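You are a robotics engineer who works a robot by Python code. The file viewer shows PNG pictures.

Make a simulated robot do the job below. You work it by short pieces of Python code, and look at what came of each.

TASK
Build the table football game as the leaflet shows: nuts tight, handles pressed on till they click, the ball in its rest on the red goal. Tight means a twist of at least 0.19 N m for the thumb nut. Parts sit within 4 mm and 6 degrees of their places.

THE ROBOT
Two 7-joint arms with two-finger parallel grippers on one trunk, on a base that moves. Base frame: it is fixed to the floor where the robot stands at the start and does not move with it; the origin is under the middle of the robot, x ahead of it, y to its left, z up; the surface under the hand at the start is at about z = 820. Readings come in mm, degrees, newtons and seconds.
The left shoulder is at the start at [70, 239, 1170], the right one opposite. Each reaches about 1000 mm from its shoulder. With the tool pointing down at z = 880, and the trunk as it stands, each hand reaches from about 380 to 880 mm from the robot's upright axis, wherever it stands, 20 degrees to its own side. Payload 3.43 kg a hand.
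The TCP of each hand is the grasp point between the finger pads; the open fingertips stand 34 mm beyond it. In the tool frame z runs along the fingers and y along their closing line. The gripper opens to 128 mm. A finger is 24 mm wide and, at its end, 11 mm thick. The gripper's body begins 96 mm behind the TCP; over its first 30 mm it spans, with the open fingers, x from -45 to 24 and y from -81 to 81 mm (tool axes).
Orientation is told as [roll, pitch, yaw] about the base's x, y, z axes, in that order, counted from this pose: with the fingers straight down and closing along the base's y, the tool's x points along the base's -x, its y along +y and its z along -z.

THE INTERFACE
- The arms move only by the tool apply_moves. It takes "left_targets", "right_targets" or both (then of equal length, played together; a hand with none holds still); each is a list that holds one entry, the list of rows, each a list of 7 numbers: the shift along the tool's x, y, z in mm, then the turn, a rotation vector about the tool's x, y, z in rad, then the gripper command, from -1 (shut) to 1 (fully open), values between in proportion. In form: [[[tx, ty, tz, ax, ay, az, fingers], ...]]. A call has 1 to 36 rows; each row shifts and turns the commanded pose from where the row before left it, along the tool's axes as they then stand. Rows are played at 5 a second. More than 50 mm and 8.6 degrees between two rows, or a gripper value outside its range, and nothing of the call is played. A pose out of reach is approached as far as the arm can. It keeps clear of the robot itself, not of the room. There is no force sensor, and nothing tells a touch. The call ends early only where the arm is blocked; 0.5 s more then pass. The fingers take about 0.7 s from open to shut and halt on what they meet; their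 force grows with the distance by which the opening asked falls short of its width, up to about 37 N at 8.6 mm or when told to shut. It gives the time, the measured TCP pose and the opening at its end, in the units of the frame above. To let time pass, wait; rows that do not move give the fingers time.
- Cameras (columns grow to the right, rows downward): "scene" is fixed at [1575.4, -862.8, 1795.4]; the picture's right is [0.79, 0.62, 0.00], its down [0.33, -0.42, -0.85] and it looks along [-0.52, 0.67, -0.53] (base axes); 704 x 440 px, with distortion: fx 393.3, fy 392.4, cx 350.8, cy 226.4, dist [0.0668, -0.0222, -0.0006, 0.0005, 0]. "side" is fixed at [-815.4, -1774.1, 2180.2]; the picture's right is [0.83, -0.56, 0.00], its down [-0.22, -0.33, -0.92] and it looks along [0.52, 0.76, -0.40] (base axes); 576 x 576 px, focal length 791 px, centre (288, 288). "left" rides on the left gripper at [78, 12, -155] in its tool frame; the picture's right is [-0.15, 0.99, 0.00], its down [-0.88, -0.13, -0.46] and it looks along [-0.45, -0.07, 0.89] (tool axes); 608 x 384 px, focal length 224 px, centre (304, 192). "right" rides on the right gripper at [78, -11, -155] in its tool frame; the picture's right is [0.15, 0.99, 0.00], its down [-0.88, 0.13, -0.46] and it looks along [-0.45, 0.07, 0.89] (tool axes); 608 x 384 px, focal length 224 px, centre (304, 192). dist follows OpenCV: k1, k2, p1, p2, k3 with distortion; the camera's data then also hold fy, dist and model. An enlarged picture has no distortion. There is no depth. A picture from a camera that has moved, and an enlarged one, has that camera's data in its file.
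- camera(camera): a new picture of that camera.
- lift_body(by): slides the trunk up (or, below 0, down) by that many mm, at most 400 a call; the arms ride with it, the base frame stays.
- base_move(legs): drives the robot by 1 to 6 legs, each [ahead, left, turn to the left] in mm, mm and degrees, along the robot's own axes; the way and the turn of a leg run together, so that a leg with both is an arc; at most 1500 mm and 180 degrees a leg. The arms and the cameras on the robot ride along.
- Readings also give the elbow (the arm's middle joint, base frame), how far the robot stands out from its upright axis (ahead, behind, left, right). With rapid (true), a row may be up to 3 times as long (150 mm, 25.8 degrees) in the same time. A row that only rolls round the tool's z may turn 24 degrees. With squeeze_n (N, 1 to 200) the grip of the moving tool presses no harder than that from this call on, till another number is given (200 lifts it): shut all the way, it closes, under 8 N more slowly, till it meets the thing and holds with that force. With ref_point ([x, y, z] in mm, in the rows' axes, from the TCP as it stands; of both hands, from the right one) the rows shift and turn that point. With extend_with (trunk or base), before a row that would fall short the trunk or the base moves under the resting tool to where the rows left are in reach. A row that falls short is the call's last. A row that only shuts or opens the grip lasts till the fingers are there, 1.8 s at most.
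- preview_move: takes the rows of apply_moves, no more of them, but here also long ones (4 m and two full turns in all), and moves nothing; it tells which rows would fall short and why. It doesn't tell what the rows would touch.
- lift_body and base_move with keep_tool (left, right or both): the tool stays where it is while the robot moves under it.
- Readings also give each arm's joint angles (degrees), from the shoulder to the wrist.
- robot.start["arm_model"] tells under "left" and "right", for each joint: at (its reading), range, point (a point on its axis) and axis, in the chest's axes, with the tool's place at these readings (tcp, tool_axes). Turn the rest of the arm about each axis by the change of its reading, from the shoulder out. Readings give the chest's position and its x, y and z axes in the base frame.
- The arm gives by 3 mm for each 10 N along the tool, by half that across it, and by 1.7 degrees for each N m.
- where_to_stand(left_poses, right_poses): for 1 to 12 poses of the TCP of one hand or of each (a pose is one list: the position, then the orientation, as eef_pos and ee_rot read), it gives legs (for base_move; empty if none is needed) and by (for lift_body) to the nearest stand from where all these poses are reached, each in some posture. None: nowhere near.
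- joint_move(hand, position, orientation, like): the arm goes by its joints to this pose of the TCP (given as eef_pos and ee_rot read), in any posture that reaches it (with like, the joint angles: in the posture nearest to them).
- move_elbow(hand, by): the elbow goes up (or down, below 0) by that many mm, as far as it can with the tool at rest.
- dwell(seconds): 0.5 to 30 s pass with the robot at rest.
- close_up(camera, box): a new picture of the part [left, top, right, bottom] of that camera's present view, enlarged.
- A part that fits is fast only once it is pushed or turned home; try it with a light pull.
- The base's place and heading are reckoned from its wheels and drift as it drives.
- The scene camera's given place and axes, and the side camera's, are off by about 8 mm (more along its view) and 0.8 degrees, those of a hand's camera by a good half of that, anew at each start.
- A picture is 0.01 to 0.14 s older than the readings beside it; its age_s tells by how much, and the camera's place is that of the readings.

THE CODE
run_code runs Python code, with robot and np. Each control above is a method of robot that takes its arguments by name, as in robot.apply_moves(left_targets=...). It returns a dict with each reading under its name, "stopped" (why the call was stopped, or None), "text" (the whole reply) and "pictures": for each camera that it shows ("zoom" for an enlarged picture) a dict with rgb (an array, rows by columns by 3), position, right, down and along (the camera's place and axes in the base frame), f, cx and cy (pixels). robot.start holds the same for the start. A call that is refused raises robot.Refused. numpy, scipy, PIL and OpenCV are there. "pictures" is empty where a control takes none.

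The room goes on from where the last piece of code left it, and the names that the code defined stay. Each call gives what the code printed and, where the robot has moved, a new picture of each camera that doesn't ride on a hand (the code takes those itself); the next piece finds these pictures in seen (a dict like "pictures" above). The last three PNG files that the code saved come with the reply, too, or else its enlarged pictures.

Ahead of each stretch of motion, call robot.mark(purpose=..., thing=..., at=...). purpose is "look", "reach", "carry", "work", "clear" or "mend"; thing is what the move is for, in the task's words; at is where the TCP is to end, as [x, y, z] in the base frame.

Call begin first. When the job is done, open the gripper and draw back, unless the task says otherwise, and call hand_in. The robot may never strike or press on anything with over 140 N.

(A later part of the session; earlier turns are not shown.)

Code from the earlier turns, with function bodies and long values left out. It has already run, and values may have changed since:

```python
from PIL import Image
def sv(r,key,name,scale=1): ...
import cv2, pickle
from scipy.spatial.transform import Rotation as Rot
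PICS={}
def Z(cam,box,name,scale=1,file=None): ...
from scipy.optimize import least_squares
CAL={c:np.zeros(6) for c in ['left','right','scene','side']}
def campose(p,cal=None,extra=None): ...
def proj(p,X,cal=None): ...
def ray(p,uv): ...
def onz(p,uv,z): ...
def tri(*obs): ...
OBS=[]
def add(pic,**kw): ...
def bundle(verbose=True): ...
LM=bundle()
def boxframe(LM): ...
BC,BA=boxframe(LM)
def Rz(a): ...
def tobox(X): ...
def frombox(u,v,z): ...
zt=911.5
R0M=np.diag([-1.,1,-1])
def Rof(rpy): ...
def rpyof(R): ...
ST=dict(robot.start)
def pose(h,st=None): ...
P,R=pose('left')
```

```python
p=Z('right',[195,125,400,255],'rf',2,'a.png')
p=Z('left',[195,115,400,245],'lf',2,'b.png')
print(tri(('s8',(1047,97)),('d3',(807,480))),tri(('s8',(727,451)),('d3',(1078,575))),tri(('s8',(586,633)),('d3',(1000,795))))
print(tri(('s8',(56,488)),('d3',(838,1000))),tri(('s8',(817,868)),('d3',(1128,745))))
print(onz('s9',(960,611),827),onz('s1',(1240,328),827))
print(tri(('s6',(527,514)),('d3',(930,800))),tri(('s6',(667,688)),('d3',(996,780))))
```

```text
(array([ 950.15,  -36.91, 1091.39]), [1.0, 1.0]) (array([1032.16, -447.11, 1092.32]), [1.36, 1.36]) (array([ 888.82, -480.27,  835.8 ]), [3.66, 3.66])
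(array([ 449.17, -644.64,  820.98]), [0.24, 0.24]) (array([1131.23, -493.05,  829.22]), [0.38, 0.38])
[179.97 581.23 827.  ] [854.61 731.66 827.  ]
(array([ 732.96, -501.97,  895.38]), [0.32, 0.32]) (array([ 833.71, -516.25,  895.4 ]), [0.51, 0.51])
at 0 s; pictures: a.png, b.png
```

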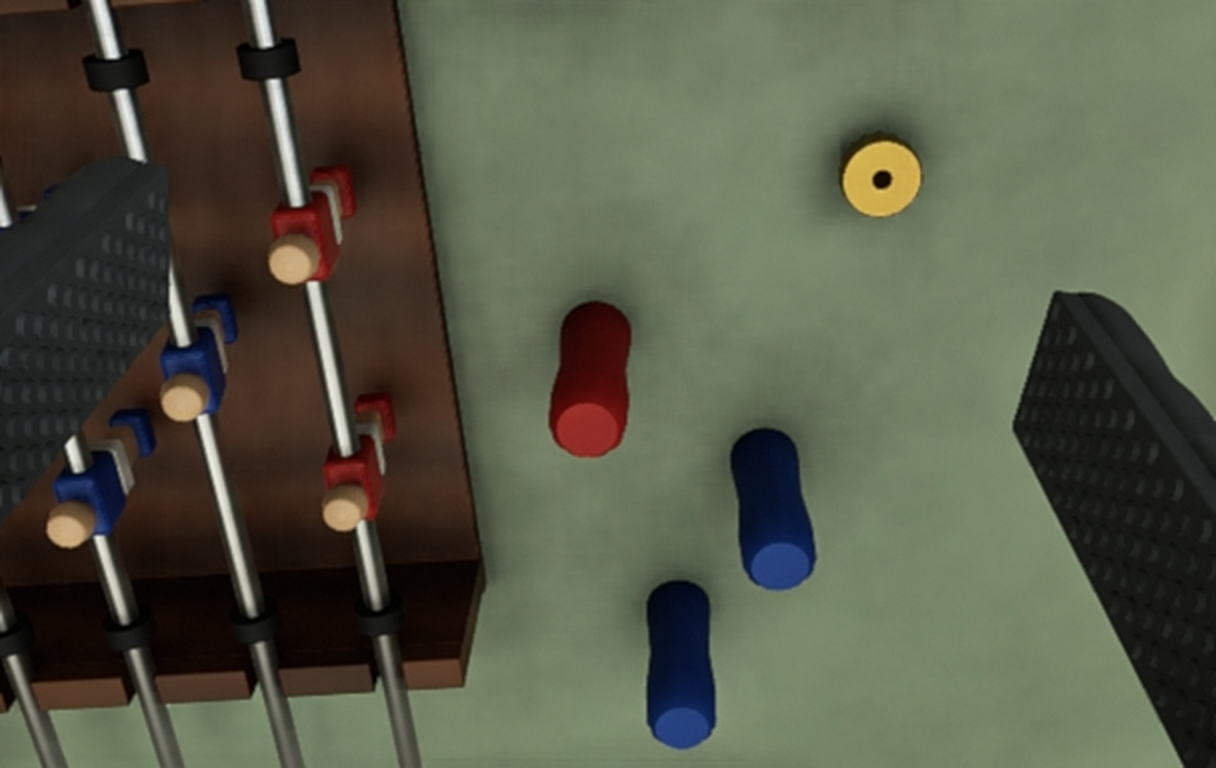

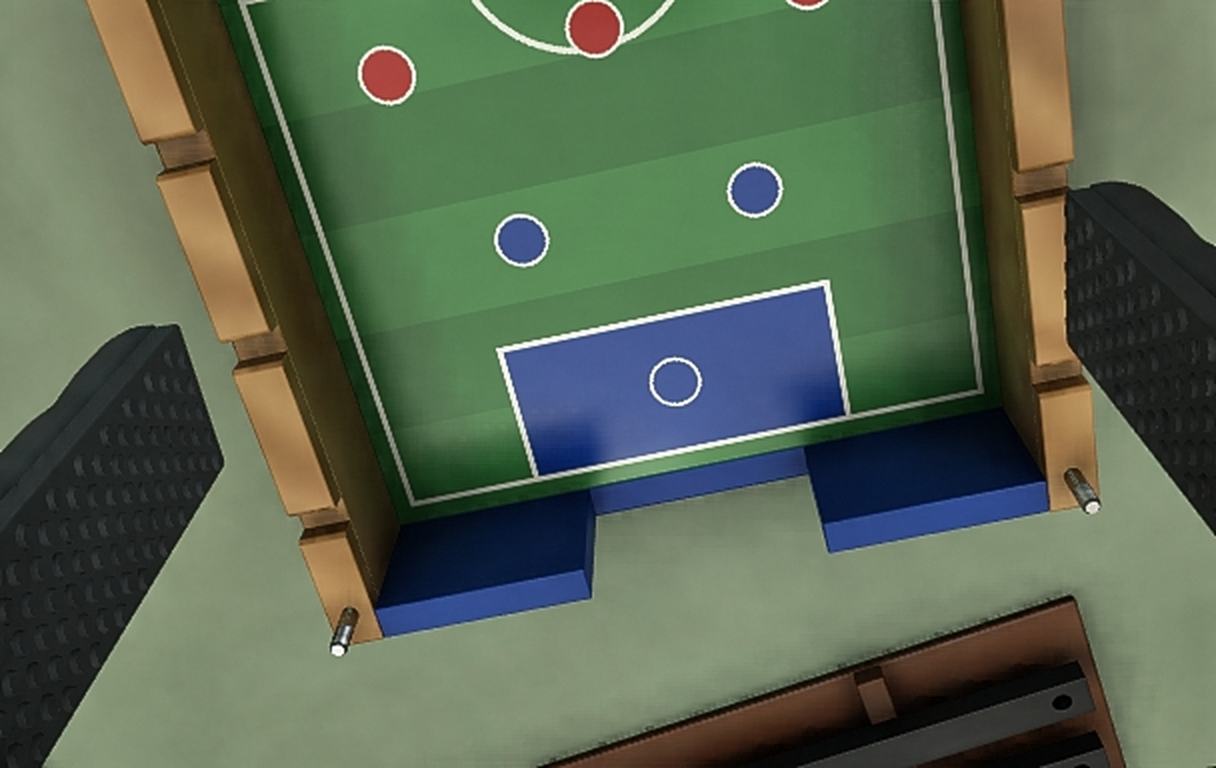

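```python
for k,p in PICS.items(): p['st']=dict(ST); p['stand']=0; p['view']=(p['cam'],0)
FOBS=[] # pic, hand, sx, sy, uv
def addf(pic,hand,l):
    for sx,sy,uv in l: FOBS.append((pic,hand,sx,sy,np.array(uv,float)))
addf('rf','right',[(1,-1,(168,170)),(-1,-1,(169,320)),(1,1,(1057,292)),(-1,1,(1014,428))])
addf('lf','left',[(1,-1,(178,324)),(-1,-1,(224,465)),(1,1,(1067,191)),(-1,1,(1067,342))])
addf('s2','right',[(1,1,(30,403)),(-1,1,(90,429))])
addf('s9','left',[(1,1,(1058,517)),(-1,1,(1087,529))])
add('lf',h1a=(1062,702))
add('s6',hB3=(527,514),hR3=(667,688)); add('d3',hB3=(930,800),hR3=(996,780))
for i,uv in enumerate([(796,79),(694,88),(589,96),(489,104),(387,112),(288,120)]): add('r2',**{'e%d'%i:uv})
add('s1',rg_bl=(727,499),rg_br=(792,355)); add('d1',rg_bl=(903,196),rg_br=(729,143))
BOXM=dict(RK=(-2.5,0,0),RD_L=(-1.5,1,0),RD_R=(-1.5,-1,0),B3_L=(-.5,0,1),B3_C=(-.5,0,0),B3_R=(-.5,0,-1),R3_L=(.5,0,1),R3_C=(.5,0,0),R3_R=(.5,0,-1),BD_L=(1.5,1,0),BD_R=(1.5,-1,0),BK=(2.5,0,0))
STUD=dict(sRR=(-1,-1),sRL=(-1,1),sBR=(1,-1),sBL=(1,1))
BP=np.array([506.9,231.6,855.8,3.81, 61.8,39.8,67.7,189.2,120.5,77.1])
def boxpt(k,b=None):
    b=BP if b is None else b
    if k in BOXM: m=BOXM[k]; q=np.array([m[0]*b[4],m[1]*b[5]+m[2]*b[6],0])
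    else: m=STUD[k]; q=np.array([m[0]*b[7],m[1]*b[8],b[9]])
    a=np.radians(b[3]); c,s=np.cos(a),np.sin(a)
    return b[:3]+np.array([c*q[0]-s*q[1],s*q[0]+c*q[1],q[2]])
ZG=[['nut0','nut1','nut2','nut3'],['hR1','hR2','hB1','hB2','hB3','hR3'],['bg_bl','bg_br','rg_bl','rg_br'],['e%d'%i for i in range(6)]]
FG=np.array([12.,0.,34.]); DRIFT={0:np.zeros(3)}; VN={}
def campose(p,cal=None,drift=None,vn=None,world=False):
    d=(CAL if cal is None else cal)[p['cam']]
    if '_R' not in p:
        R=np.array([p['right'],p['down'],p['along']],float).T
        u,_,vt=np.linalg.svd(R); p['_R']=u@vt
    R=p['_R']
    C=np.array(p['position'],float)+R@d[:3]
    R=R@Rot.from_rotvec(np.radians(d[3:])).as_matrix()
    return C,R
def bundle(verbose=True,sig_t=0.25,sig_r=0.04):
    global BP,FG,LM
    cnt={}
    for p,k,uv in OBS: cnt.setdefault(k,set()).add(PICS[p]['view'])
    names=[k for k in cnt if len(cnt[k])>1 and k not in BOXM and k not in STUD]
    X0=[tri(*[(p,uv) for p,kk,uv in OBS if kk==k])[0] for k in names]
    cams=list(CAL); idx={k:i for i,k in enumerate(names)}
    ob=[o for o in OBS if o[1] in names or o[1] in BOXM or o[1] in STUD]
    byp={}
    for p,k,uv in ob: byp.setdefault(p,[]).append((k,uv))
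    views=sorted({PICS[p]['view'] for p in byp if PICS[p]['cam'] in('left','right')})
    stands=sorted({PICS[p]['stand'] for p in byp if PICS[p]['cam'] in('left','right')}-{0})
    nv=len(views); ns=len(stands); o1=24+10+3; o2=o1+6*nv; o3=o2+3*ns
    def res(x,full=False):
        cal={c:x[6*i:6*i+6] for i,c in enumerate(cams)}; b=x[24:34]; fg=x[34:37]; X=x[o3:].reshape(-1,3); out=[]
        pts={k:boxpt(k,b) for k in list(BOXM)+list(STUD)}
        for p,l in byp.items():
            pp=PICS[p]; W=np.array([pts[k] if k in pts else X[idx[k]] for k,_ in l])
            if pp['cam'] in('left','right'):
                if pp['stand']:
                    d=x[o2+3*stands.index(pp['stand']):][:3]; W=(W-b[:3])@Rz(np.radians(d[2])).T+b[:3]+[d[0],d[1],0]
                v=x[o1+6*views.index(pp['view']):][:6]; T=np.array(pp['st'][pp['cam']+'_eef_pos'])
                W=W+v[:3]+np.cross(np.radians(v[3:]),W-T)
            out+=list(((proj(pp,W,cal)-np.array([uv for _,uv in l]))/1.0).ravel())
        for p,h,sx,sy,uv in FOBS:
            P,R=pose(h,PICS[p]['st']); w=PICS[p]['st'][h+'_grip_width']
            out+=list((proj(p,P+R@np.array([sx*fg[0],sy*(w/2+fg[1]),fg[2]]),cal)-uv)/2.0)
        for c in cams:
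            s=(4.5/1.7,0.45/1.7) if c in('left','right') else (8/1.5,0.8/1.7)
            out+=list(cal[c][:3]/s[0])+list(cal[c][3:]/s[1])
        out+=list((fg-[12,0,34])/[0.7,0.7,0.5])
        V=x[o1:o2].reshape(-1,6); out+=list((V[:,:3]/sig_t).ravel())+list((V[:,3:]/sig_r).ravel())
        for g in ZG:
            z=np.array([X[idx[k],2] for k in g if k in idx])
            if len(z)>1: out+=list((z-z.mean())/0.2)
        return np.array(out)
    x0=np.concatenate([CAL[c] for c in cams]+[BP,FG]+[VN.get(v,np.zeros(6)) for v in views]+[DRIFT.get(s,np.zeros(3)) for s in stands]+X0)
    s=least_squares(res,x0,loss='soft_l1',f_scale=2,x_scale='jac',max_nfev=25)
    for i,c in enumerate(cams): CAL[c]=s.x[6*i:6*i+6]
    BP=s.x[24:34]; FG=s.x[34:37]
    for i,v in enumerate(views): VN[v]=s.x[o1+6*i:o1+6*i+6]
    for i,v in enumerate(stands): DRIFT[v]=s.x[o2+3*i:o2+3*i+3]
    X=s.x[o3:].reshape(-1,3); LM={k:X[idx[k]] for k in names}
    r=res(s.x); n=sum(len(l) for l in byp.values())
    if verbose:
        cov=np.linalg.pinv(s.jac.T@s.jac); sd=np.sqrt(np.diag(cov))
        for i,c in enumerate(cams): print(c,CAL[c],'sd',sd[6*i:6*i+6])
        print('box',BP,'sd',sd[24:28],'fg',FG,'rms',r[:2*n].std(),'fing',r[2*n:2*n+2*len(FOBS)]*2)
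        print('drift',DRIFT)
        for (p,k),e in zip([(p,k) for p,l in byp.items() for k,_ in l],r[:2*n].reshape(-1,2)):
            if np.linalg.norm(e)>2.5: print('bad',p,k,e)
    return LM
import time; t=time.time(); LM=bundle(); print(time.time()-t)
for k,v in LM.items(): print(k,v)
```

```text
left [1.72 2.29 9.16 0.11 0.12 0.44] sd [0.29 0.44 0.72 0.09 0.07 0.06]
right [ 5.28 -2.79  6.08  0.01 -0.24 -0.01] sd [0.3  0.37 0.73 0.07 0.06 0.06]
scene [  2.02  -1.59 -13.15  -0.02   0.62  -0.87] sd [1.98 1.19 1.75 0.04 0.07 0.04]
side [ 1.02 -0.16  5.9  -0.63 -0.01 -0.38] sd [3.02 2.37 3.5  0.04 0.06 0.08]
box [511.73 233.77 848.33   3.67  61.99  39.93  67.89 189.79 120.98  77.84] sd [0.41 0.34 0.71 0.07] fg [11.69  0.95 33.75] rms 0.7009058857895911 fing [-0.38 -1.02  1.7  -1.44 -1.57  0.44 -1.24  1.79 -0.67 -0.07  0.23 -2.09 -0.26  0.25  1.05  1.2   1.65 -3.3   1.26  0.33  0.07  2.43 -1.    0.44]
drift {0: array([0., 0., 0.])}
bad d1 sBL [ 0.89 -3.5 ]
bad d2 bg_bl [4.7  0.36]
10.761835813522339
nut0 [534.36 -80.88 835.64]
ball [765.72 651.68 837.51]
ring [840.46 528.62 874.28]
h1a [830.9  378.47 848.03]
hR1 [ 459.62 -109.57  890.15]
hR2 [ 607.09 -162.57  890.16]
bg_bl [ 402.71 -222.44  869.58]
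bg_br [ 480.6  -213.92  869.56]
e0 [ 451.01 -274.84  881.94]
e1 [ 459.68 -314.91  881.92]
e2 [ 469.04 -356.86  882.01]
e3 [ 477.89 -397.5   881.89]
e4 [ 486.95 -438.94  881.92]
e5 [ 496.55 -479.86  882.  ]
hB1 [646.97 -96.41 890.1 ]
hB2 [ 716.87 -116.92  890.09]
nut2 [416.98 541.49 835.6 ]
nut3 [528.95 598.91 835.58]
hB3 [ 735.84 -502.39  890.1 ]
hR3 [ 836.72 -516.79  890.1 ]
rg_bl [839.94 485.51 869.82]
rg_br [813.71 560.71 869.6 ]
at 0 s; pictures: none, as the robot has not moved
```

```python
AM=robot.start['arm_model']
def fk(h,q,chain=False):
    m=AM[h]; R=np.eye(3); t=np.zeros(3); pts=[]; axs=[]
    for i in range(7):
        a=np.array(m['axis'][i]); a=a/np.linalg.norm(a); p=np.array(m['point'][i])
        pts.append(R@p+t); axs.append(R@a)
        Ri=Rot.from_rotvec(a*np.radians(q[i]-m['at'][i])).as_matrix()
        t=R@(p-Ri@p)+t; R=R@Ri
    P=R@np.array(m['tcp'])+t; Rt=R@np.array(m['tool_axes']).T
    return (P,Rt,np.array(pts),np.array(axs)) if chain else (P,Rt)
def ik(h,P,R,stand=(0,0,0,1170),q0=None,it=80):
    m=AM[h]; lo,hi=np.array(m['range']).T; q=np.array(m['at'] if q0 is None else q0,float)
    Rs=Rz(np.radians(stand[2])); Pc=Rs.T@(np.array(P)-[stand[0],stand[1],stand[3]])-[9,0,0]; Rc=Rs.T@R
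    mid=(lo+hi)/2; hw=(hi-lo)/2
    for k in range(it):
        p,r,pts,ax=fk(h,q,True)
        e=np.concatenate([Pc-p,200*Rot.from_matrix(Rc@r.T).as_rotvec()])
        J=np.vstack([np.cross(ax,p-pts).T,200*ax.T])
        Ji=J.T@np.linalg.inv(J@J.T+100*np.eye(6))
        n=np.linalg.norm(e); ee=e*min(1,60/max(n,1e-9))
        g=-((q-mid)/hw)**5*0.15*(k<it-12)
        q=np.clip(q+np.degrees(Ji@ee+(np.eye(7)-Ji@J)@g),lo+1,hi-1)
    return q,n,min(np.min(q-lo),np.min(hi-q))
def Ry_(yaw,tilt=0,roll=0):
    # yaw about z; tilt>0: fingers lean toward the tool's -x (away from the camera side)
    return Rz(np.radians(yaw))@Rot.from_euler('y',-tilt,degrees=True).as_matrix()@Rot.from_euler('x',roll,degrees=True).as_matrix()@R0M
BC=BP[:3].copy(); BA=np.radians(BP[3])
T={'bgpick':('right',(439,-197,880),Ry_(6)),'bgplace':('right',frombox(208,0,915),Ry_(93.7)),'bgplaceHi':('right',frombox(208,0,980),Ry_(93.7)),
'rgpick':('left',(838,527,880),Ry_(19)),'rgplace':('left',frombox(-218,0,915),Ry_(3.7)),'rgplaceHi':('left',frombox(-218,0,990),Ry_(3.7)),'ball':('left',(766,652,865),Ry_(20)),
'rod5':('right',(645,-447,905),Ry_(12.5)),'rod5hi':('right',(645,-447,1000),Ry_(12.5)),'redK':('right',frombox(-155,0,925),Ry_(-86.3)),'red3':('right',frombox(31,0,925),Ry_(-86.3)),'blueK':('right',frombox(155,0,925),Ry_(93.7)),'blue3':('right',frombox(-31,0,925),Ry_(93.7)),
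'rail':('left',(912,201,875),Ry_(-77)),'rail2':('left',(912,201,875),Ry_(103)),'railR':('right',(912,201,875),Ry_(103)),
'nut1':('left',(273,514,860),Ry_(0)),'sRL':('left',frombox(-190,121,950),Ry_(0)),'sRR':('right',frombox(-190,-121,950),Ry_(0)),'sBL':('left',frombox(190,121,950),Ry_(0)),'sBR':('right',frombox(190,-121,950),Ry_(0))}
for stand in [(0,0,0,1170),(60,120,0,1170),(80,160,4,1170),(100,160,10,1170),(140,200,10,1170)]:
    print(stand)
    for k,(h,P,R) in T.items():
        q,n,mg=ik(h,P,R,stand); print('  ',k,h,'err %.0f margin %.0f'%(n,mg),np.round(q))
```

```text
(0, 0, 0, 1170)
   bgpick right err 0 margin 10 [ 89.  47. -99. 134. -97.  83. -99.]
   bgplace right err 298 margin 1 [  88.  -20.  -91.   17.  -90.   86. -171.]
   bgplaceHi right err 257 margin 1 [  94.  -22.  -89.    8.  -88.   91. -171.]
   rgpick left err 126 margin 1 [  85.   14.  -91.    3.  -87.   83. -171.]
   rgplace left err 117 margin 1 [ 92.  54. -98. 143. -96.  87. -71.]
   rgplaceHi left err 107 margin 1 [106.  54. -93. 143. -76.  85. -73.]
   ball left err 55 margin 1 [  84.   27.  -91.    3.  -85.   85. -171.]
   rod5 right err 0 margin 8 [  90.   57.  -94.   86.  -90.   86. -164.]
   rod5hi right err 0 margin 8 [ 100.   56.  -96.   85.  -84.   93. -164.]
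   redK right err 0 margin 7 [ 98. -16. -98. 101. -84.  78.  22.]
   red3 right err 0 margin 7 [ 94. -16. -98.  70. -82.  83.  -9.]
   blueK right err 200 margin 1 [  89.  -22.  -92.   27.  -89.   89. -171.]
   blue3 right err 24 margin 1 [  92.  -14.  -94.   82.  -88.   86. -171.]
   rail left err 288 margin 1 [  85.    8.  -90.   30.  -89.   82. -171.]
   rail2 left err 198 margin 25 [ 86.   2. -97.  27. -85.  79. -69.]
   railR right err 349 margin 16 [  85.   -0.  -94.   54.  -89.   77. -156.]
   nut1 left err 0 margin 6 [  41.  108.  -70.  138. -100.   62. -145.]
   sRL left err 63 margin 1 [  86.   80.  -82.  143.  -86.   93. -108.]
   sRR right err 0 margin 20 [104.  -3. -98. 124. -83.  75. -55.]
   sBL left err 0 margin 25 [  95.   46.  -97.   79.  -86.   88. -147.]
   sBR right err 0 margin 13 [  94.  -10.  -96.   45.  -82.   88. -125.]
(60, 120, 0, 1170)
   bgpick right err 0 margin 1 [  79.   69.  -90.  143. -100.   87. -113.]
   bgplace right err 124 margin 1 [  89.   -5.  -93.   62.  -89.   87. -171.]
   bgplaceHi right err 125 margin 1 [  93.   -5.  -88.   62.  -88.   93. -171.]
   rgpick left err 0 margin 25 [  87.   35.  -94.   48.  -88.   84. -147.]
   rgplace left err 137 margin 1 [  98.   18. -103.  143.  -98.   80.  -33.]
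   rgplaceHi left err 128 margin 1 [110.  20. -91. 143. -77.  74. -39.]
   ball left err 0 margin 20 [  84.   50.  -92.   59.  -90.   83. -152.]
   rod5 right err 18 margin 1 [  87.   70.  -91.   86.  -91.   87. -171.]
   rod5hi right err 19 margin 1 [  99.   69.  -92.   85.  -87.   96. -171.]
   redK right err 0 margin 17 [101.  -6. -99. 127. -87.  75.  38.]
   red3 right err 0 margin 24 [  98.    1. -100.  101.  -84.   78.    5.]
   blueK right err 88 margin 1 [  90.   -1.  -92.   76.  -89.   88. -171.]
   blue3 right err 0 margin 8 [  97.    1.  -98.  111.  -86.   80. -164.]
   rail left err 225 margin 1 [  85.   -7.  -90.    9.  -89.   83. -171.]
   rail2 left err 167 margin 8 [ 85. -13. -90.  10. -90.  84. -68.]
   railR right err 312 margin 1 [  85.  -10.  -91.   29.  -90.   82. -171.]
   nut1 left err 146 margin 1 [  40.  106.  -73.  143. -116.   69. -118.]
   sRL left err 163 margin 1 [ 99.  57. -95. 143. -86.  86. -71.]
   sRR right err 29 margin 1 [104.   7. -98. 143. -87.  75. -42.]
   sBL left err 0 margin 29 [  97.   42.  -99.   97.  -85.   86. -125.]
   sBR right err 0 margin 32 [  97.   12. -100.   81.  -81.   83. -111.]
(80, 160, 4, 1170)
   bgpick right err 21 margin 1 [  65.   84.  -76.  143. -100.   86. -120.]
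   bgplace right err 97 margin 1 [  90.    8.  -94.   79.  -89.   87. -171.]
   bgplaceHi right err 97 margin 1 [  92.    8.  -87.   78.  -88.   94. -171.]
   rgpick left err 0 margin 31 [  87.   29.  -95.   54.  -88.   84. -141.]
   rgplace left err 99 margin 1 [  99.    3. -102.  143.  -97.   77.  -28.]
   rgplaceHi left err 93 margin 1 [112.   7. -91. 143. -79.  71. -34.]
   ball left err 0 margin 28 [  86.   46.  -94.   66.  -90.   83. -144.]
   rod5 right err 36 margin 1 [  81.   79.  -84.   87.  -92.   87. -171.]
   rod5hi right err 36 margin 1 [  96.   79.  -87.   86.  -89.   99. -171.]
   redK right err 0 margin 7 [ 101.   -1. -100.  137.  -90.   75.   47.]
   red3 right err 0 margin 31 [  98.   11. -101.  113.  -86.   78.   11.]
   blueK right err 64 margin 1 [  91.   10.  -93.   90.  -89.   87. -171.]
   blue3 right err 0 margin 14 [  98.    9. -100.  122.  -88.   79. -158.]
   rail left err 239 margin 1 [  85.   -8.  -92.   24.  -90.   83. -171.]
   rail2 left err 83 margin 20 [  88.   -3. -100.   38.  -83.   80.  -43.]
   railR right err 305 margin 1 [  85.   -8.  -90.   18.  -90.   83. -171.]
   nut1 left err 182 margin 1 [  46.   95.  -74.  143. -117.   80. -110.]
   sRL left err 163 margin 1 [102.  39. -97. 143. -87.  81. -58.]
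   sRR right err 105 margin 1 [104.  15. -98. 143. -88.  76. -35.]
   sBL left err 0 margin 31 [  98.   33.  -99.   97.  -84.   84. -121.]
   sBR right err 0 margin 32 [  98.   23. -100.   94.  -83.   83. -107.]
(100, 160, 10, 1170)
   bgpick right err 67 margin 1 [  49.   98.  -67.  143. -103.   77. -119.]
   bgplace right err 70 margin 1 [  91.   17.  -94.   90.  -89.   86. -171.]
   bgplaceHi right err 70 margin 1 [  92.   17.  -86.   89.  -88.   94. -171.]
   rgpick left err 0 margin 30 [  87.   22.  -95.   52.  -88.   84. -142.]
   rgplace left err 89 margin 1 [  99.   -3. -101.  143.  -96.   77.  -29.]
   rgplaceHi left err 84 margin 1 [113.   1. -90. 143. -79.  70. -36.]
   ball left err 0 margin 28 [  86.   39.  -95.   65.  -89.   82. -144.]
   rod5 right err 35 margin 1 [  63.   92.  -68.   93.  -90.   84. -171.]
   rod5hi right err 35 margin 1 [  74.   91.  -64.   92.  -89.  100. -171.]
   redK right err 0 margin 2 [ 101.    1. -100.  142.  -91.   75.   57.]
   red3 right err 0 margin 24 [  98.   17. -101.  120.  -87.   78.   19.]
   blueK right err 39 margin 1 [  92.   18.  -95.  100.  -88.   86. -171.]
   blue3 right err 0 margin 15 [  98.   14. -100.  129.  -89.   78. -149.]
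   rail left err 250 margin 1 [  85.  -14.  -92.   22.  -90.   82. -171.]
   rail2 left err 45 margin 1 [ 83. -22. -97.   3. -84.  87. -84.]
   railR right err 246 margin 1 [  86.    6.  -93.   37.  -90.   85. -171.]
   nut1 left err 170 margin 1 [  55.   86.  -80.  143. -115.   86. -110.]
   sRL left err 156 margin 1 [102.  31. -97. 143. -88.  79. -58.]
   sRR right err 153 margin 1 [104.  16. -97. 143. -88.  76. -24.]
   sBL left err 0 margin 32 [  98.   26. -100.   96.  -83.   83. -121.]
   sBR right err 0 margin 32 [  98.   33. -100.  104.  -84.   83. -100.]
(140, 200, 10, 1170)
   bgpick right err 86 margin 1 [  41.  111.  -69.  143. -106.   64. -127.]
   bgplace right err 49 margin 1 [  92.   23.  -96.  102.  -89.   84. -171.]
   bgplaceHi right err 49 margin 1 [  92.   23.  -86.  101.  -87.   94. -171.]
   rgpick left err 0 margin 32 [  89.   26.  -97.   68.  -88.   83. -129.]
   rgplace left err 75 margin 1 [ 99. -15. -99. 143. -96.  77. -18.]
   rgplaceHi left err 73 margin 1 [117. -11. -87. 143. -79.  65. -25.]
   ball left err 0 margin 33 [  87.   43.  -96.   80.  -91.   82. -133.]
   rod5 right err 54 margin 1 [  61.   98.  -71.   93.  -87.   81. -171.]
   rod5hi right err 55 margin 1 [  62.   98.  -57.   93.  -86.   96. -171.]
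   redK right err 66 margin 1 [ 101.   -1. -100.  143.  -93.   75.   69.]
   red3 right err 0 margin 13 [  99.   20. -101.  131.  -89.   79.   26.]
   blueK right err 18 margin 1 [  94.   24.  -97.  111.  -88.   83. -171.]
   blue3 right err 0 margin 5 [  99.   15. -101.  139.  -90.   78. -141.]
   rail left err 219 margin 1 [  85.  -21.  -92.   14.  -91.   84. -171.]
   rail2 left err 71 margin 4 [ 85. -19. -91.  20. -92.  85. -48.]
   railR right err 206 margin 1 [  87.   17.  -95.   60.  -90.   84. -171.]
   nut1 left err 255 margin 1 [  48.   88.  -82.  143. -124.   90. -101.]
   sRL left err 184 margin 1 [105.  17. -96. 143. -88.  76. -41.]
   sRR right err 228 margin 1 [105.  19. -95. 143. -87.  75. -18.]
   sBL left err 0 margin 33 [  99.   25. -100.  104.  -83.   82. -112.]
   sBR right err 0 margin 30 [ 99.  39. -99. 114. -85.  84. -96.]
at 0 s; pictures: none, as the robot has not moved
```

```python
def rodrig(a,t):
    K=np.array([[0,-a[2],a[1]],[a[2],0,-a[0]],[-a[1],a[0],0]]); return np.eye(3)+np.sin(t)*K+(1-np.cos(t))*K@K
_M={h:(np.array([np.array(a)/np.linalg.norm(a) for a in AM[h]['axis']]),np.array(AM[h]['point']),np.array(AM[h]['at']),np.array(AM[h]['tcp']),np.array(AM[h]['tool_axes']).T) for h in AM}
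def fk(h,q,chain=False):
    A,Pp,at,tcp,ta=_M[h]; R=np.eye(3); t=np.zeros(3); pts=[]; axs=[]; dq=np.radians(np.array(q)-at)
    for i in range(7):
        a=A[i]; p=Pp[i]; pts.append(R@p+t); axs.append(R@a); Ri=rodrig(a,dq[i]); t=R@(p-Ri@p)+t; R=R@Ri
    return (R@tcp+t,R@ta,np.array(pts),np.array(axs)) if chain else (R@tcp+t,R@ta)
def ikb(h,P,R,stand):
    best=None
    for j7 in (-100,60):
        q0=[90,30,-90,90,-90,85,j7]; r=ik(h,P,R,stand,q0,40)
        if best is None or (r[1]<1,r[2])>(best[1]<1,best[2]): best=r
    return best
def rep(T,stands):
    for stand in stands:
        print(stand,' | '.join('%s %s'%(k,(lambda q,n,mg:('X%.0f'%n) if n>1.5 else 'm%.0f j2 %.0f j4 %.0f j7 %.0f'%(mg,q[1],q[3],q[6]))(*ikb(h,P,R,stand))) for k,(h,P,R) in T.items()))
TA={'bgplace':('right',frombox(208,0,905),Ry_(-86.3)),'rgpick':('left',(846,529,880),Ry_(109)),'ball':('left',(766,652,865),Ry_(90)),'rgplace':('left',frombox(-208,0,905),Ry_(93.7))}
rep(TA,[(80,130,0,1170),(80,130,0,1280),(70,150,0,1280),(60,150,0,1420),(60,200,0,1280),(30,250,0,1250)])
TB={'rgplace':('left',frombox(-208,0,905),Ry_(93.7)),'rgplaceHi':('left',frombox(-208,0,970),Ry_(93.7)),'ball':('left',(766,652,855),Ry_(25,30)),'rod5':('right',(645,-447,905),Ry_(12.5)),'rod4':('right',(636,-406,905),Ry_(-167.5)),'redK':('right',frombox(-155,0,925),Ry_(-86.3)),'blueK':('right',frombox(155,0,925),Ry_(-86.3))}
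rep(TB,[(10,50,8,1350),(-30,60,10,1280),(-20,80,15,1280),(0,80,15,1320),(0,100,20,1280)])
```

```text
(80, 130, 0, 1170) bgplace m21 j2 -2 j4 69 j7 -23 | rgpick m31 j2 37 j4 54 j7 -54 | ball m33 j2 54 j4 66 j7 -77 | rgplace X134
(80, 130, 0, 1280) bgplace m19 j2 -4 j4 65 j7 -24 | rgpick m39 j2 33 j4 47 j7 -57 | ball m42 j2 50 j4 60 j7 -80 | rgplace X82
(70, 150, 0, 1280) bgplace m22 j2 -1 j4 65 j7 -26 | rgpick m39 j2 30 j4 44 j7 -57 | ball m42 j2 48 j4 59 j7 -78 | rgplace X58
(60, 150, 0, 1420) bgplace m16 j2 -7 j4 46 j7 -37 | rgpick X151 | ball m29 j2 34 j4 31 j7 -94 | rgplace m10 j2 23 j4 134 j7 32
(60, 200, 0, 1280) bgplace m28 j2 5 j4 70 j7 -27 | rgpick m39 j2 26 j4 43 j7 -53 | ball m41 j2 45 j4 62 j7 -72 | rgplace X8
(30, 250, 0, 1250) bgplace m32 j2 9 j4 69 j7 -33 | rgpick m29 j2 17 j4 31 j7 -56 | ball m38 j2 39 j4 60 j7 -69 | rgplace m7 j2 2 j4 137 j7 51
(10, 50, 8, 1350) rgplace m5 j2 34 j4 139 j7 15 | rgplaceHi X18 | ball m29 j2 35 j4 41 j7 -143 | rod5 m2 j2 68 j4 80 j7 -170 | rod4 m47 j2 67 j4 87 j7 17 | redK m20 j2 -3 j4 109 j7 29 | blueK m17 j2 -6 j4 52 j7 -26
(-30, 60, 10, 1280) rgplace m6 j2 29 j4 138 j7 15 | rgplaceHi m2 j2 29 j4 142 j7 18 | ball m20 j2 28 j4 32 j7 -152 | rod5 X13 | rod4 m40 j2 69 j4 83 j7 13 | redK m25 j2 2 j4 112 j7 28 | blueK m21 j2 -2 j4 51 j7 -30
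(-20, 80, 15, 1280) rgplace m9 j2 21 j4 135 j7 16 | rgplaceHi m5 j2 20 j4 139 j7 18 | ball m21 j2 20 j4 30 j7 -151 | rod5 X20 | rod4 m43 j2 78 j4 86 j7 11 | redK m24 j2 9 j4 120 j7 34 | blueK m33 j2 10 j4 66 j7 -22
(0, 80, 15, 1320) rgplace m9 j2 21 j4 135 j7 16 | rgplaceHi m4 j2 20 j4 140 j7 21 | ball m25 j2 22 j4 34 j7 -147 | rod5 X15 | rod4 m48 j2 79 j4 88 j7 12 | redK m25 j2 8 j4 119 j7 36 | blueK m33 j2 10 j4 68 j7 -19
(0, 100, 20, 1280) rgplace m10 j2 13 j4 134 j7 18 | rgplaceHi m7 j2 12 j4 137 j7 20 | ball m26 j2 15 j4 35 j7 -146 | rod5 X27 | rod4 m47 j2 89 j4 90 j7 9 | redK m16 j2 15 j4 128 j7 42 | blueK m36 j2 21 j4 80 j7 -14
at 0 s; pictures: none, as the robot has not moved
```

```python
p=Z('side',[20,400,330,576],'d4',2,'a.png')
p=Z('right',[270,0,608,60],'r6',2,'b.png')
p=Z('scene',[130,200,300,330],'s10',2,'c.png')
```

```text
at 0 s; pictures: a.png, b.png, c.png
```

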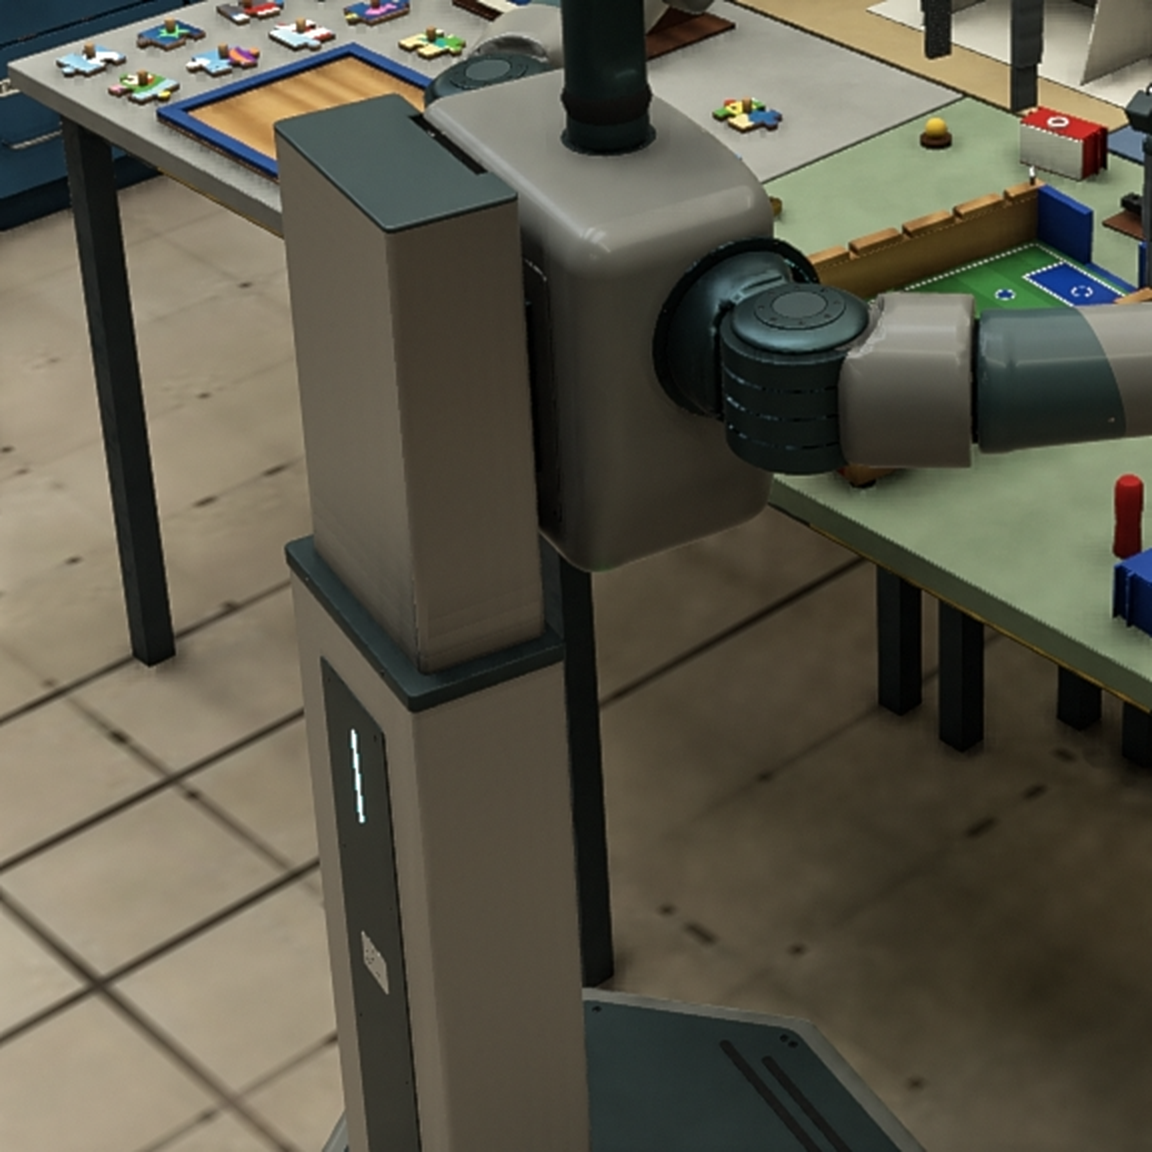

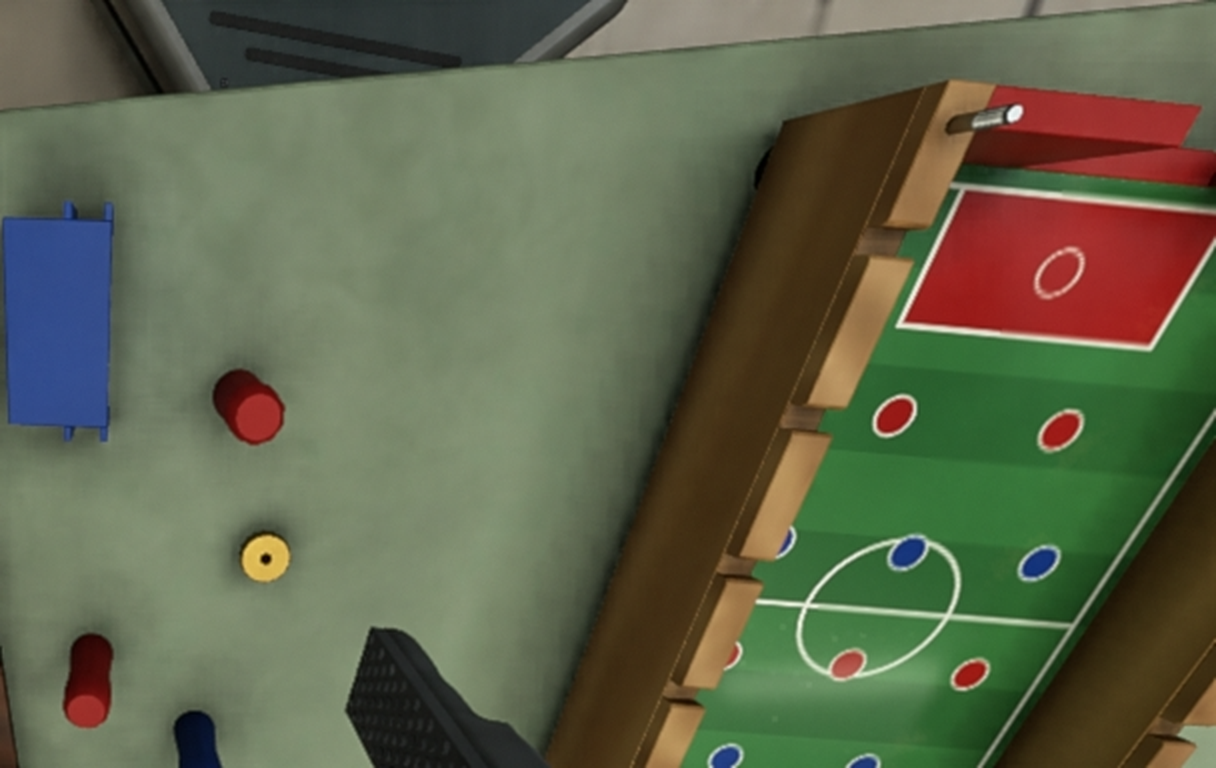

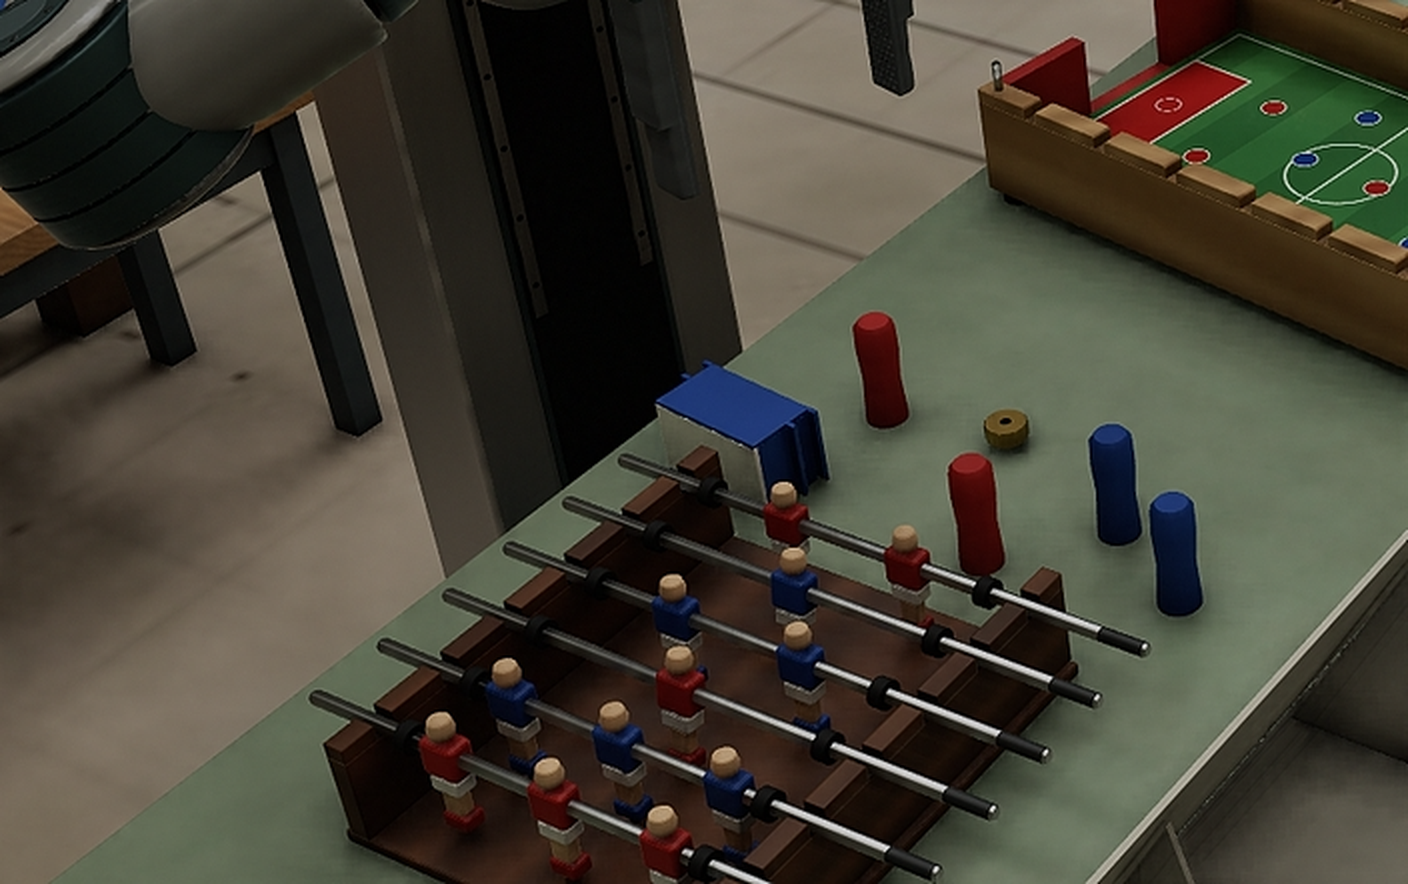

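```python
for k,p in PICS.items():
    if 'st' not in p: p['st']=dict(ST); p['stand']=0; p['view']=(p['cam'],0)
print('leg',onz('d4',(600,987),0),onz('d4',(613,977),0))
X,e=tri(('d4',(724,1045)),('r6',(457,63))); print(X,e)
zb=X[2]
for uv in [(585,988),(808,1020),(925,1150)]: print(onz('d4',uv,zb))
for uv in [(625,5),(565,58),(165,93),(92,0)]: print(onz('r6',uv,zb-20))
for uv in [(770,500),(598,572),(775,215)]: 
    C,d=ray('d4',uv); print('chest',C+d*(-150-C[1])/d[1])
```

```text
leg [249.94 526.55   0.  ] [268.84 532.83   0.  ]
[184.45 121.88 256.55] [0.42, 0.42]
[112.47 262.7  256.55]
[265.86 107.58 256.55]
[267.15 -91.79 256.55]
[113.08 273.83 236.55]
[160.76 232.39 236.55]
[ 245.86 -156.59  236.55]
[ 183.55 -239.08  236.55]
chest [  97.14 -150.   1018.02]
chest [ -44.45 -150.   1007.28]
chest [ 107.93 -150.   1249.07]
at 0 s; pictures: none, as the robot has not moved
```

```python
from scipy.ndimage import map_coordinates, gaussian_filter1d, gaussian_filter
STAND=0; VIEWN=0
YAW={'left':0.,'right':0.}; GRIP={'left':128.,'right':128.}
def upd(r):
    global VIEWN
    for k,v in r.items():
        if k not in('pictures','text'): ST[k]=v
    VIEWN+=1
    for h in YAW: YAW[h]=ytr(h)[0]
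    return r
def ytr(h,R=None):
    R=pose(h)[1] if R is None else R
    y,p,ro=Rot.from_matrix(R@R0M).as_euler('ZYX',degrees=True)
    y+=360*np.round((YAW[h]-y)/360); return np.array([y,-p,ro])
def show(h=None):
    for hh in ([h] if h else ['left','right']):
        print(hh,np.array(ST[hh+'_eef_pos']),ytr(hh),'w',ST[hh+'_grip_width'],'q',ST[hh+'_joint angles'])
    print('t',ST['time_s'],'stopped',ST['stopped'],'base',ST['robot x, y, heading'],'chest z',ST['chest position'][2])
def W(P,yaw=None,tilt=None,roll=None,g=None,r=40): return dict(P=np.array(P,float),a=[yaw,tilt,roll],g=g,r=r)
def curve(h,wps,start=None):
    s0=np.concatenate([pose(h)[0],ytr(h),[GRIP[h]]]) if start is None else np.array(start,float)
    S=[s0]; rad=[0]
    for w in wps:
        prev=S[-1]; S.append(np.concatenate([w['P'],[prev[3+i] if w['a'][i] is None else w['a'][i] for i in range(3)],[prev[6] if w['g'] is None else w['g']]])); rad.append(w['r'])
    S=np.array(S); wt=np.array([1,1,1,5.6,5.6,5.6,0.3])
    Ls=np.linalg.norm(np.diff(S,axis=0)*wt,axis=1)+1e-9; pts=[S[0]]
    for i in range(1,len(S)-1):
        a=S[i]+(S[i-1]-S[i])*min(rad[i]/Ls[i-1],0.5 if i>1 else 0.9); b=S[i]+(S[i+1]-S[i])*min(rad[i]/Ls[i],0.5 if i<len(S)-2 else 0.9)
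        pts+=list(np.linspace(pts[-1],a,30)[1:])
        for t in np.linspace(0,1,20)[1:]: pts.append((1-t)**2*a+2*t*(1-t)*S[i]+t*t*b)
    pts+=list(np.linspace(pts[-1],S[-1],30)[1:]); return np.array(pts)
def timed(pts,v=44,w=7.8,acc=16,n=None):
    d=np.diff(pts,axis=0); cost=np.maximum.reduce([np.linalg.norm(d[:,:3],axis=1)/v,np.linalg.norm(d[:,3:6],axis=1)/w,np.abs(d[:,6])/60])+1e-9
    s=np.concatenate([[0],np.cumsum(cost)]); L=s[-1]; ta=max(v/acc,1.0)
    T=L+ta if L>ta else 2*np.sqrt(L*ta); N=max(int(np.ceil(T)),1)
    if n is None: n=N
    tt=np.linspace(0,1,400); fr=min(ta/T,0.5); vel=np.minimum(1,np.minimum(tt,1-tt)/fr); u=np.concatenate([[0],np.cumsum((vel[1:]+vel[:-1])/2)]); u/=u[-1]
    ss=np.interp(np.linspace(0,1,n+1),tt,u)*L
    return np.stack([np.interp(ss,s,pts[:,k]) for k in range(7)],1)
def torows(S):
    rows=[]; Rp=Ry_(*S[0,3:6])
    for i in range(1,len(S)):
        R=Ry_(*S[i,3:6]); rows.append([float(x) for x in list(Rp.T@(S[i,:3]-S[i-1,:3]))+list(Rot.from_matrix(Rp.T@R).as_rotvec())+[np.clip(S[i,6]/64-1,-1,1)]]); Rp=R
    return rows
CMD={}
def go(left=None,right=None,v=44,w=7.8,acc=16,preview=False,hold=0,start=None,quiet=False,**kw):
    C={h:curve(h,wp,None if start is None else start[h]) for h,wp in(('left',left),('right',right)) if wp}
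    n=max(len(timed(c,v,w,acc))-1 for c in C.values())
    S={h:timed(c,v,w,acc,n) for h,c in C.items()}
    S={h:np.vstack([s]+[s[-1:]]*hold) for h,s in S.items()}; n+=hold
    rows={h:torows(s) for h,s in S.items()}
    if preview:
        k=int(np.ceil(n/36)); rr={h+'_targets':[torows(np.vstack([s[:-1:k],s[-1:]]))] for h,s in S.items()}
        r=robot.preview_move(**rr); print(n,'rows:',r['text']); return r
    k=int(np.ceil(n/36)); edges=np.linspace(0,n,k+1).round().astype(int)
    for a,b in zip(edges[:-1],edges[1:]):
        r=robot.apply_moves(**{h+'_targets':[rw[a:b]] for h,rw in rows.items()},**kw)
        for h in S: YAW[h]=S[h][b,3]; GRIP[h]=S[h][b,6]; CMD[h]=S[h][b].copy()
        upd(r)
        if r['stopped']: print('STOPPED',r['stopped']); print(r['text']); break
    if not quiet:
        for h in S: print(h,'n',n,'err',pose(h)[0]-S[h][-1,:3],ytr(h)-S[h][-1,3:6]); show(h)
    return r
def grip(h,wd,**kw):
    r=robot.apply_moves(**{h+'_targets':[[[0,0,0,0,0,0,float(np.clip(wd/64-1,-1,1))]]]},**kw); GRIP[h]=wd; upd(r); show(h); return r
def reg(p,name,cam,scale,file):
    p['scale']=scale; p['cam']=cam; p['st']=dict(ST); p['stand']=STAND; p['view']=(cam,VIEWN if cam in YAW else 0); PICS[name]=p
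    if file:
        im=Image.fromarray(p['rgb']); im.resize((int(im.width*scale),int(im.height*scale)),Image.LANCZOS).save(file)
    return p
def Z(cam,box,name,scale=2,file=None): return reg(robot.close_up(camera=cam,box=[int(b) for b in box])['pictures']['zoom'],name,cam,scale,file)
def full(cam,name,file=None,scale=2): return reg(robot.camera(camera=cam)['pictures'][cam],name,cam,scale,file)
SZ=dict(left=(608,384),right=(608,384),scene=(704,440),side=(576,576)); _F={}
def ZA(cam,X,zoom,name,file=None):
    key=(cam,VIEWN if cam in YAW else 0)
    if key not in _F: _F[key]=full(cam,'_f',None,1)
    u,v=proj(_F[key],X); Wd,Ht=SZ[cam]; w,h=Wd/zoom/2,Ht/zoom/2
    u=np.clip(u,w,Wd-w); v=np.clip(v,h,Ht-h)
    return Z(cam,[round(u-w),round(v-h),round(u+w),round(v+h)],name,2,file)
def samp(p,uv,ch=None):
    uv=np.asarray(uv)/p['scale']-0.5
    if '_g' not in p: p['_g']=gaussian_filter(p['rgb'].astype(float),(0.6,0.6,0))
    return np.stack([map_coordinates(p['_g'][...,c],[uv[...,1],uv[...,0]],order=1,cval=np.nan) for c in range(3)],-1)
def finddot(p,X,R0=8.5,srch=5):
    if isinstance(p,str): p=PICS[p]
    g=np.arange(-srch-11,srch+11.01,0.25); gx,gy=np.meshgrid(g,g)
    im=samp(p,proj(p,np.stack([X[0]+gx,X[1]+gy,X[2]+0*gx],-1))).min(-1)
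    if np.isnan(im).mean()>0.3: return None
    im=np.nan_to_num(im,nan=np.nanmedian(im)); t=np.arange(-11,11.01,.25); tx,ty=np.meshgrid(t,t); rr=np.hypot(tx,ty)
    tm=np.exp(-((rr-R0)/0.7)**2); cc=cv2.matchTemplate(im.astype('f4'),tm.astype('f4'),cv2.TM_CCOEFF_NORMED)
    j,i=np.unravel_index(cc.argmax(),cc.shape); c=np.array([i*.25-srch,j*.25-srch])
    th=np.linspace(0,2*np.pi,48,endpoint=False); rs=np.arange(R0-2,R0+2.01,.1); dirs=np.stack([np.cos(th),np.sin(th)],1)
    xy=X[:2]+c+dirs[:,None]*rs[None,:,None]; pr=samp(p,proj(p,np.concatenate([xy,np.full(xy.shape[:2]+(1,),X[2])],-1))).min(-1)
    pts=[]
    for k in range(48):
        a=pr[k]
        if np.isnan(a).any(): continue
        m=a.argmax(); base=max(a[:m+1].min(),a[m:].min())
        if a[m]-base<20: continue
        w=np.clip(a-(a[m]+base)/2,0,None); pts.append(c+dirs[k]*(w@rs)/w.sum())
    if len(pts)<28: return None
    pts=np.array(pts); s=least_squares(lambda x:np.hypot(*(pts-x[:2]).T)-x[2],[c[0],c[1],R0],loss='cauchy',f_scale=0.1)
    if np.median(np.abs(s.fun))>0.2: return None
    return proj(p,[X[0]+s.x[0],X[1]+s.x[1],X[2]]),s.x
for pn in ['l1','l2','r4','r3','s2']:
    for k in BOXM:
        d=finddot(pn,boxpt(k))
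        if d: print(pn,k,d[0],d[1])
go(right=[W((439.3,-196.6,960),-173.75,0,0,g=66)],preview=True)
```

```text
l1 BD_L [664.12 131.04] [0.06 0.02 8.62]
l1 BD_R [364.1  195.81] [ 0.07 -0.06  8.62]
l1 BK [561.75 377.72] [ 0.29 -0.04  8.71]
l2 RD_L [737.41 171.8 ] [0.26 0.09 8.61]
l2 RD_R [504.34 233.35] [0.2  0.08 8.63]
l2 B3_L [853.87 359.64] [0.16 0.03 8.6 ]
l2 B3_C [666.02 405.72] [0.11 0.04 8.62]
l2 B3_R [484.06 450.45] [0.09 0.   8.63]
l2 R3_L [882.25 541.59] [0.09 0.04 8.64]
l2 R3_C [706.33 582.03] [0.09 0.01 8.65]
l2 R3_R [535.5  621.23] [ 0.08 -0.07  8.65]
l2 BD_L [838.27 715.58] [ 0.07 -0.01  8.65]
r4 RD_L [1046.06   97.43] [0.3  0.05 8.64]
r4 RD_R [864.26  81.42] [ 0.31 -0.1   8.62]
r4 B3_L [1022.35  242.64] [0.28 0.24 8.64]
r4 B3_C [878.99 230.94] [0.32 0.11 8.63]
r4 R3_L [946.87 364.31] [0.38 0.43 8.7 ]
r4 R3_C [812.43 353.97] [0.4  0.24 8.65]
r4 BD_L [828.7 467.3] [0.51 0.53 8.73]
r4 BD_R [679.2  456.46] [0.53 0.31 8.66]
r4 BK [702.52 557.51] [0.8  0.61 8.61]
r3 RK [881.39 506.34] [ 0.27 -0.12  8.6 ]
s2 RK [668.25 448.13] [0.24 0.   8.57]
s2 RD_L [895.4  454.81] [ 0.26 -0.03  8.67]
s2 RD_R [728.87 559.34] [ 0.18 -0.16  8.63]
s2 B3_L [1099.42  476.78] [ 0.25 -0.09  8.65]
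s2 B3_C [963.16 566.29] [ 0.19 -0.21  8.67]
s2 R3_L [1252.23  535.63] [ 0.2  -0.15  8.67]
s2 R3_C [1118.06  628.23] [ 0.2  -0.25  8.68]
s2 BD_L [1356.49  635.38] [ 0.23 -0.32  8.69]
s2 BD_R [1196.7  751. ] [ 0.14 -0.39  8.67]
26 rows: every row is in reach
at 0 s; pictures: scene, side
```

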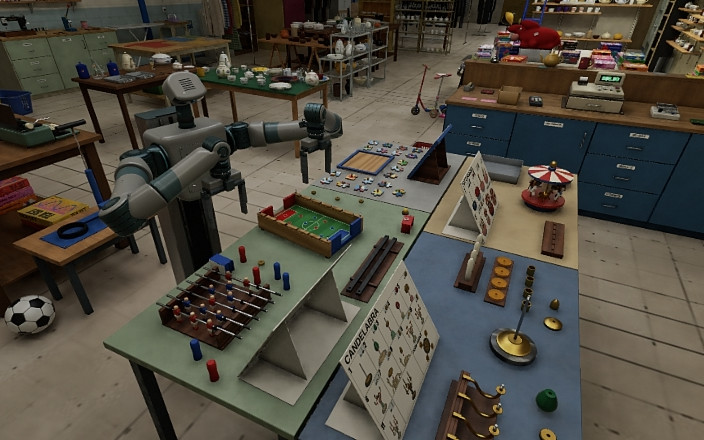

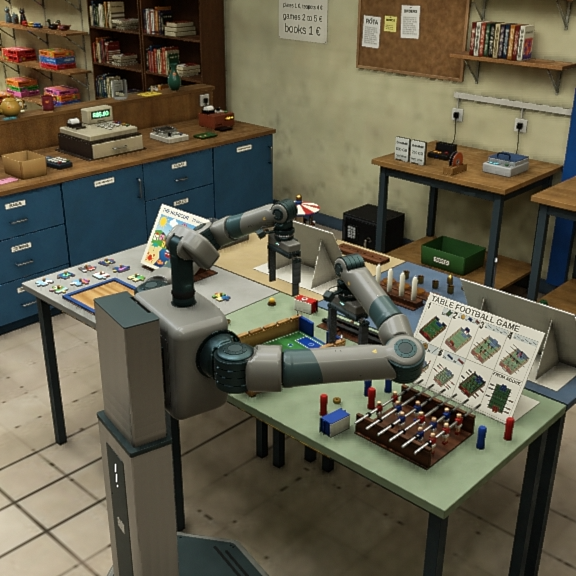

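```python
robot.mark(purpose='reach',thing='blue goal',at=[439,-197,878])
r=go(right=[W((439.3,-196.6,945),-173.75,0,0,g=66)])
full('right','ra','a.png')
ZA('right',(439.3,-196.6,880),2.5,'ra1','b.png')
```

```text
right n 26 err [1.  0.4 0.5] [-0.05  0.2   0.  ]
right [ 440.3 -196.2  945.5] [-173.8    0.2    0. ] w 66.6 q [94.6, 46.9, -93.3, 134.0, -87.8, 87.8, 80.8]
t 6.8 stopped None base [-4.5, -2.8, 0.3] chest z 1171.5
at 7 s; pictures: scene, side, a.png, b.png
```

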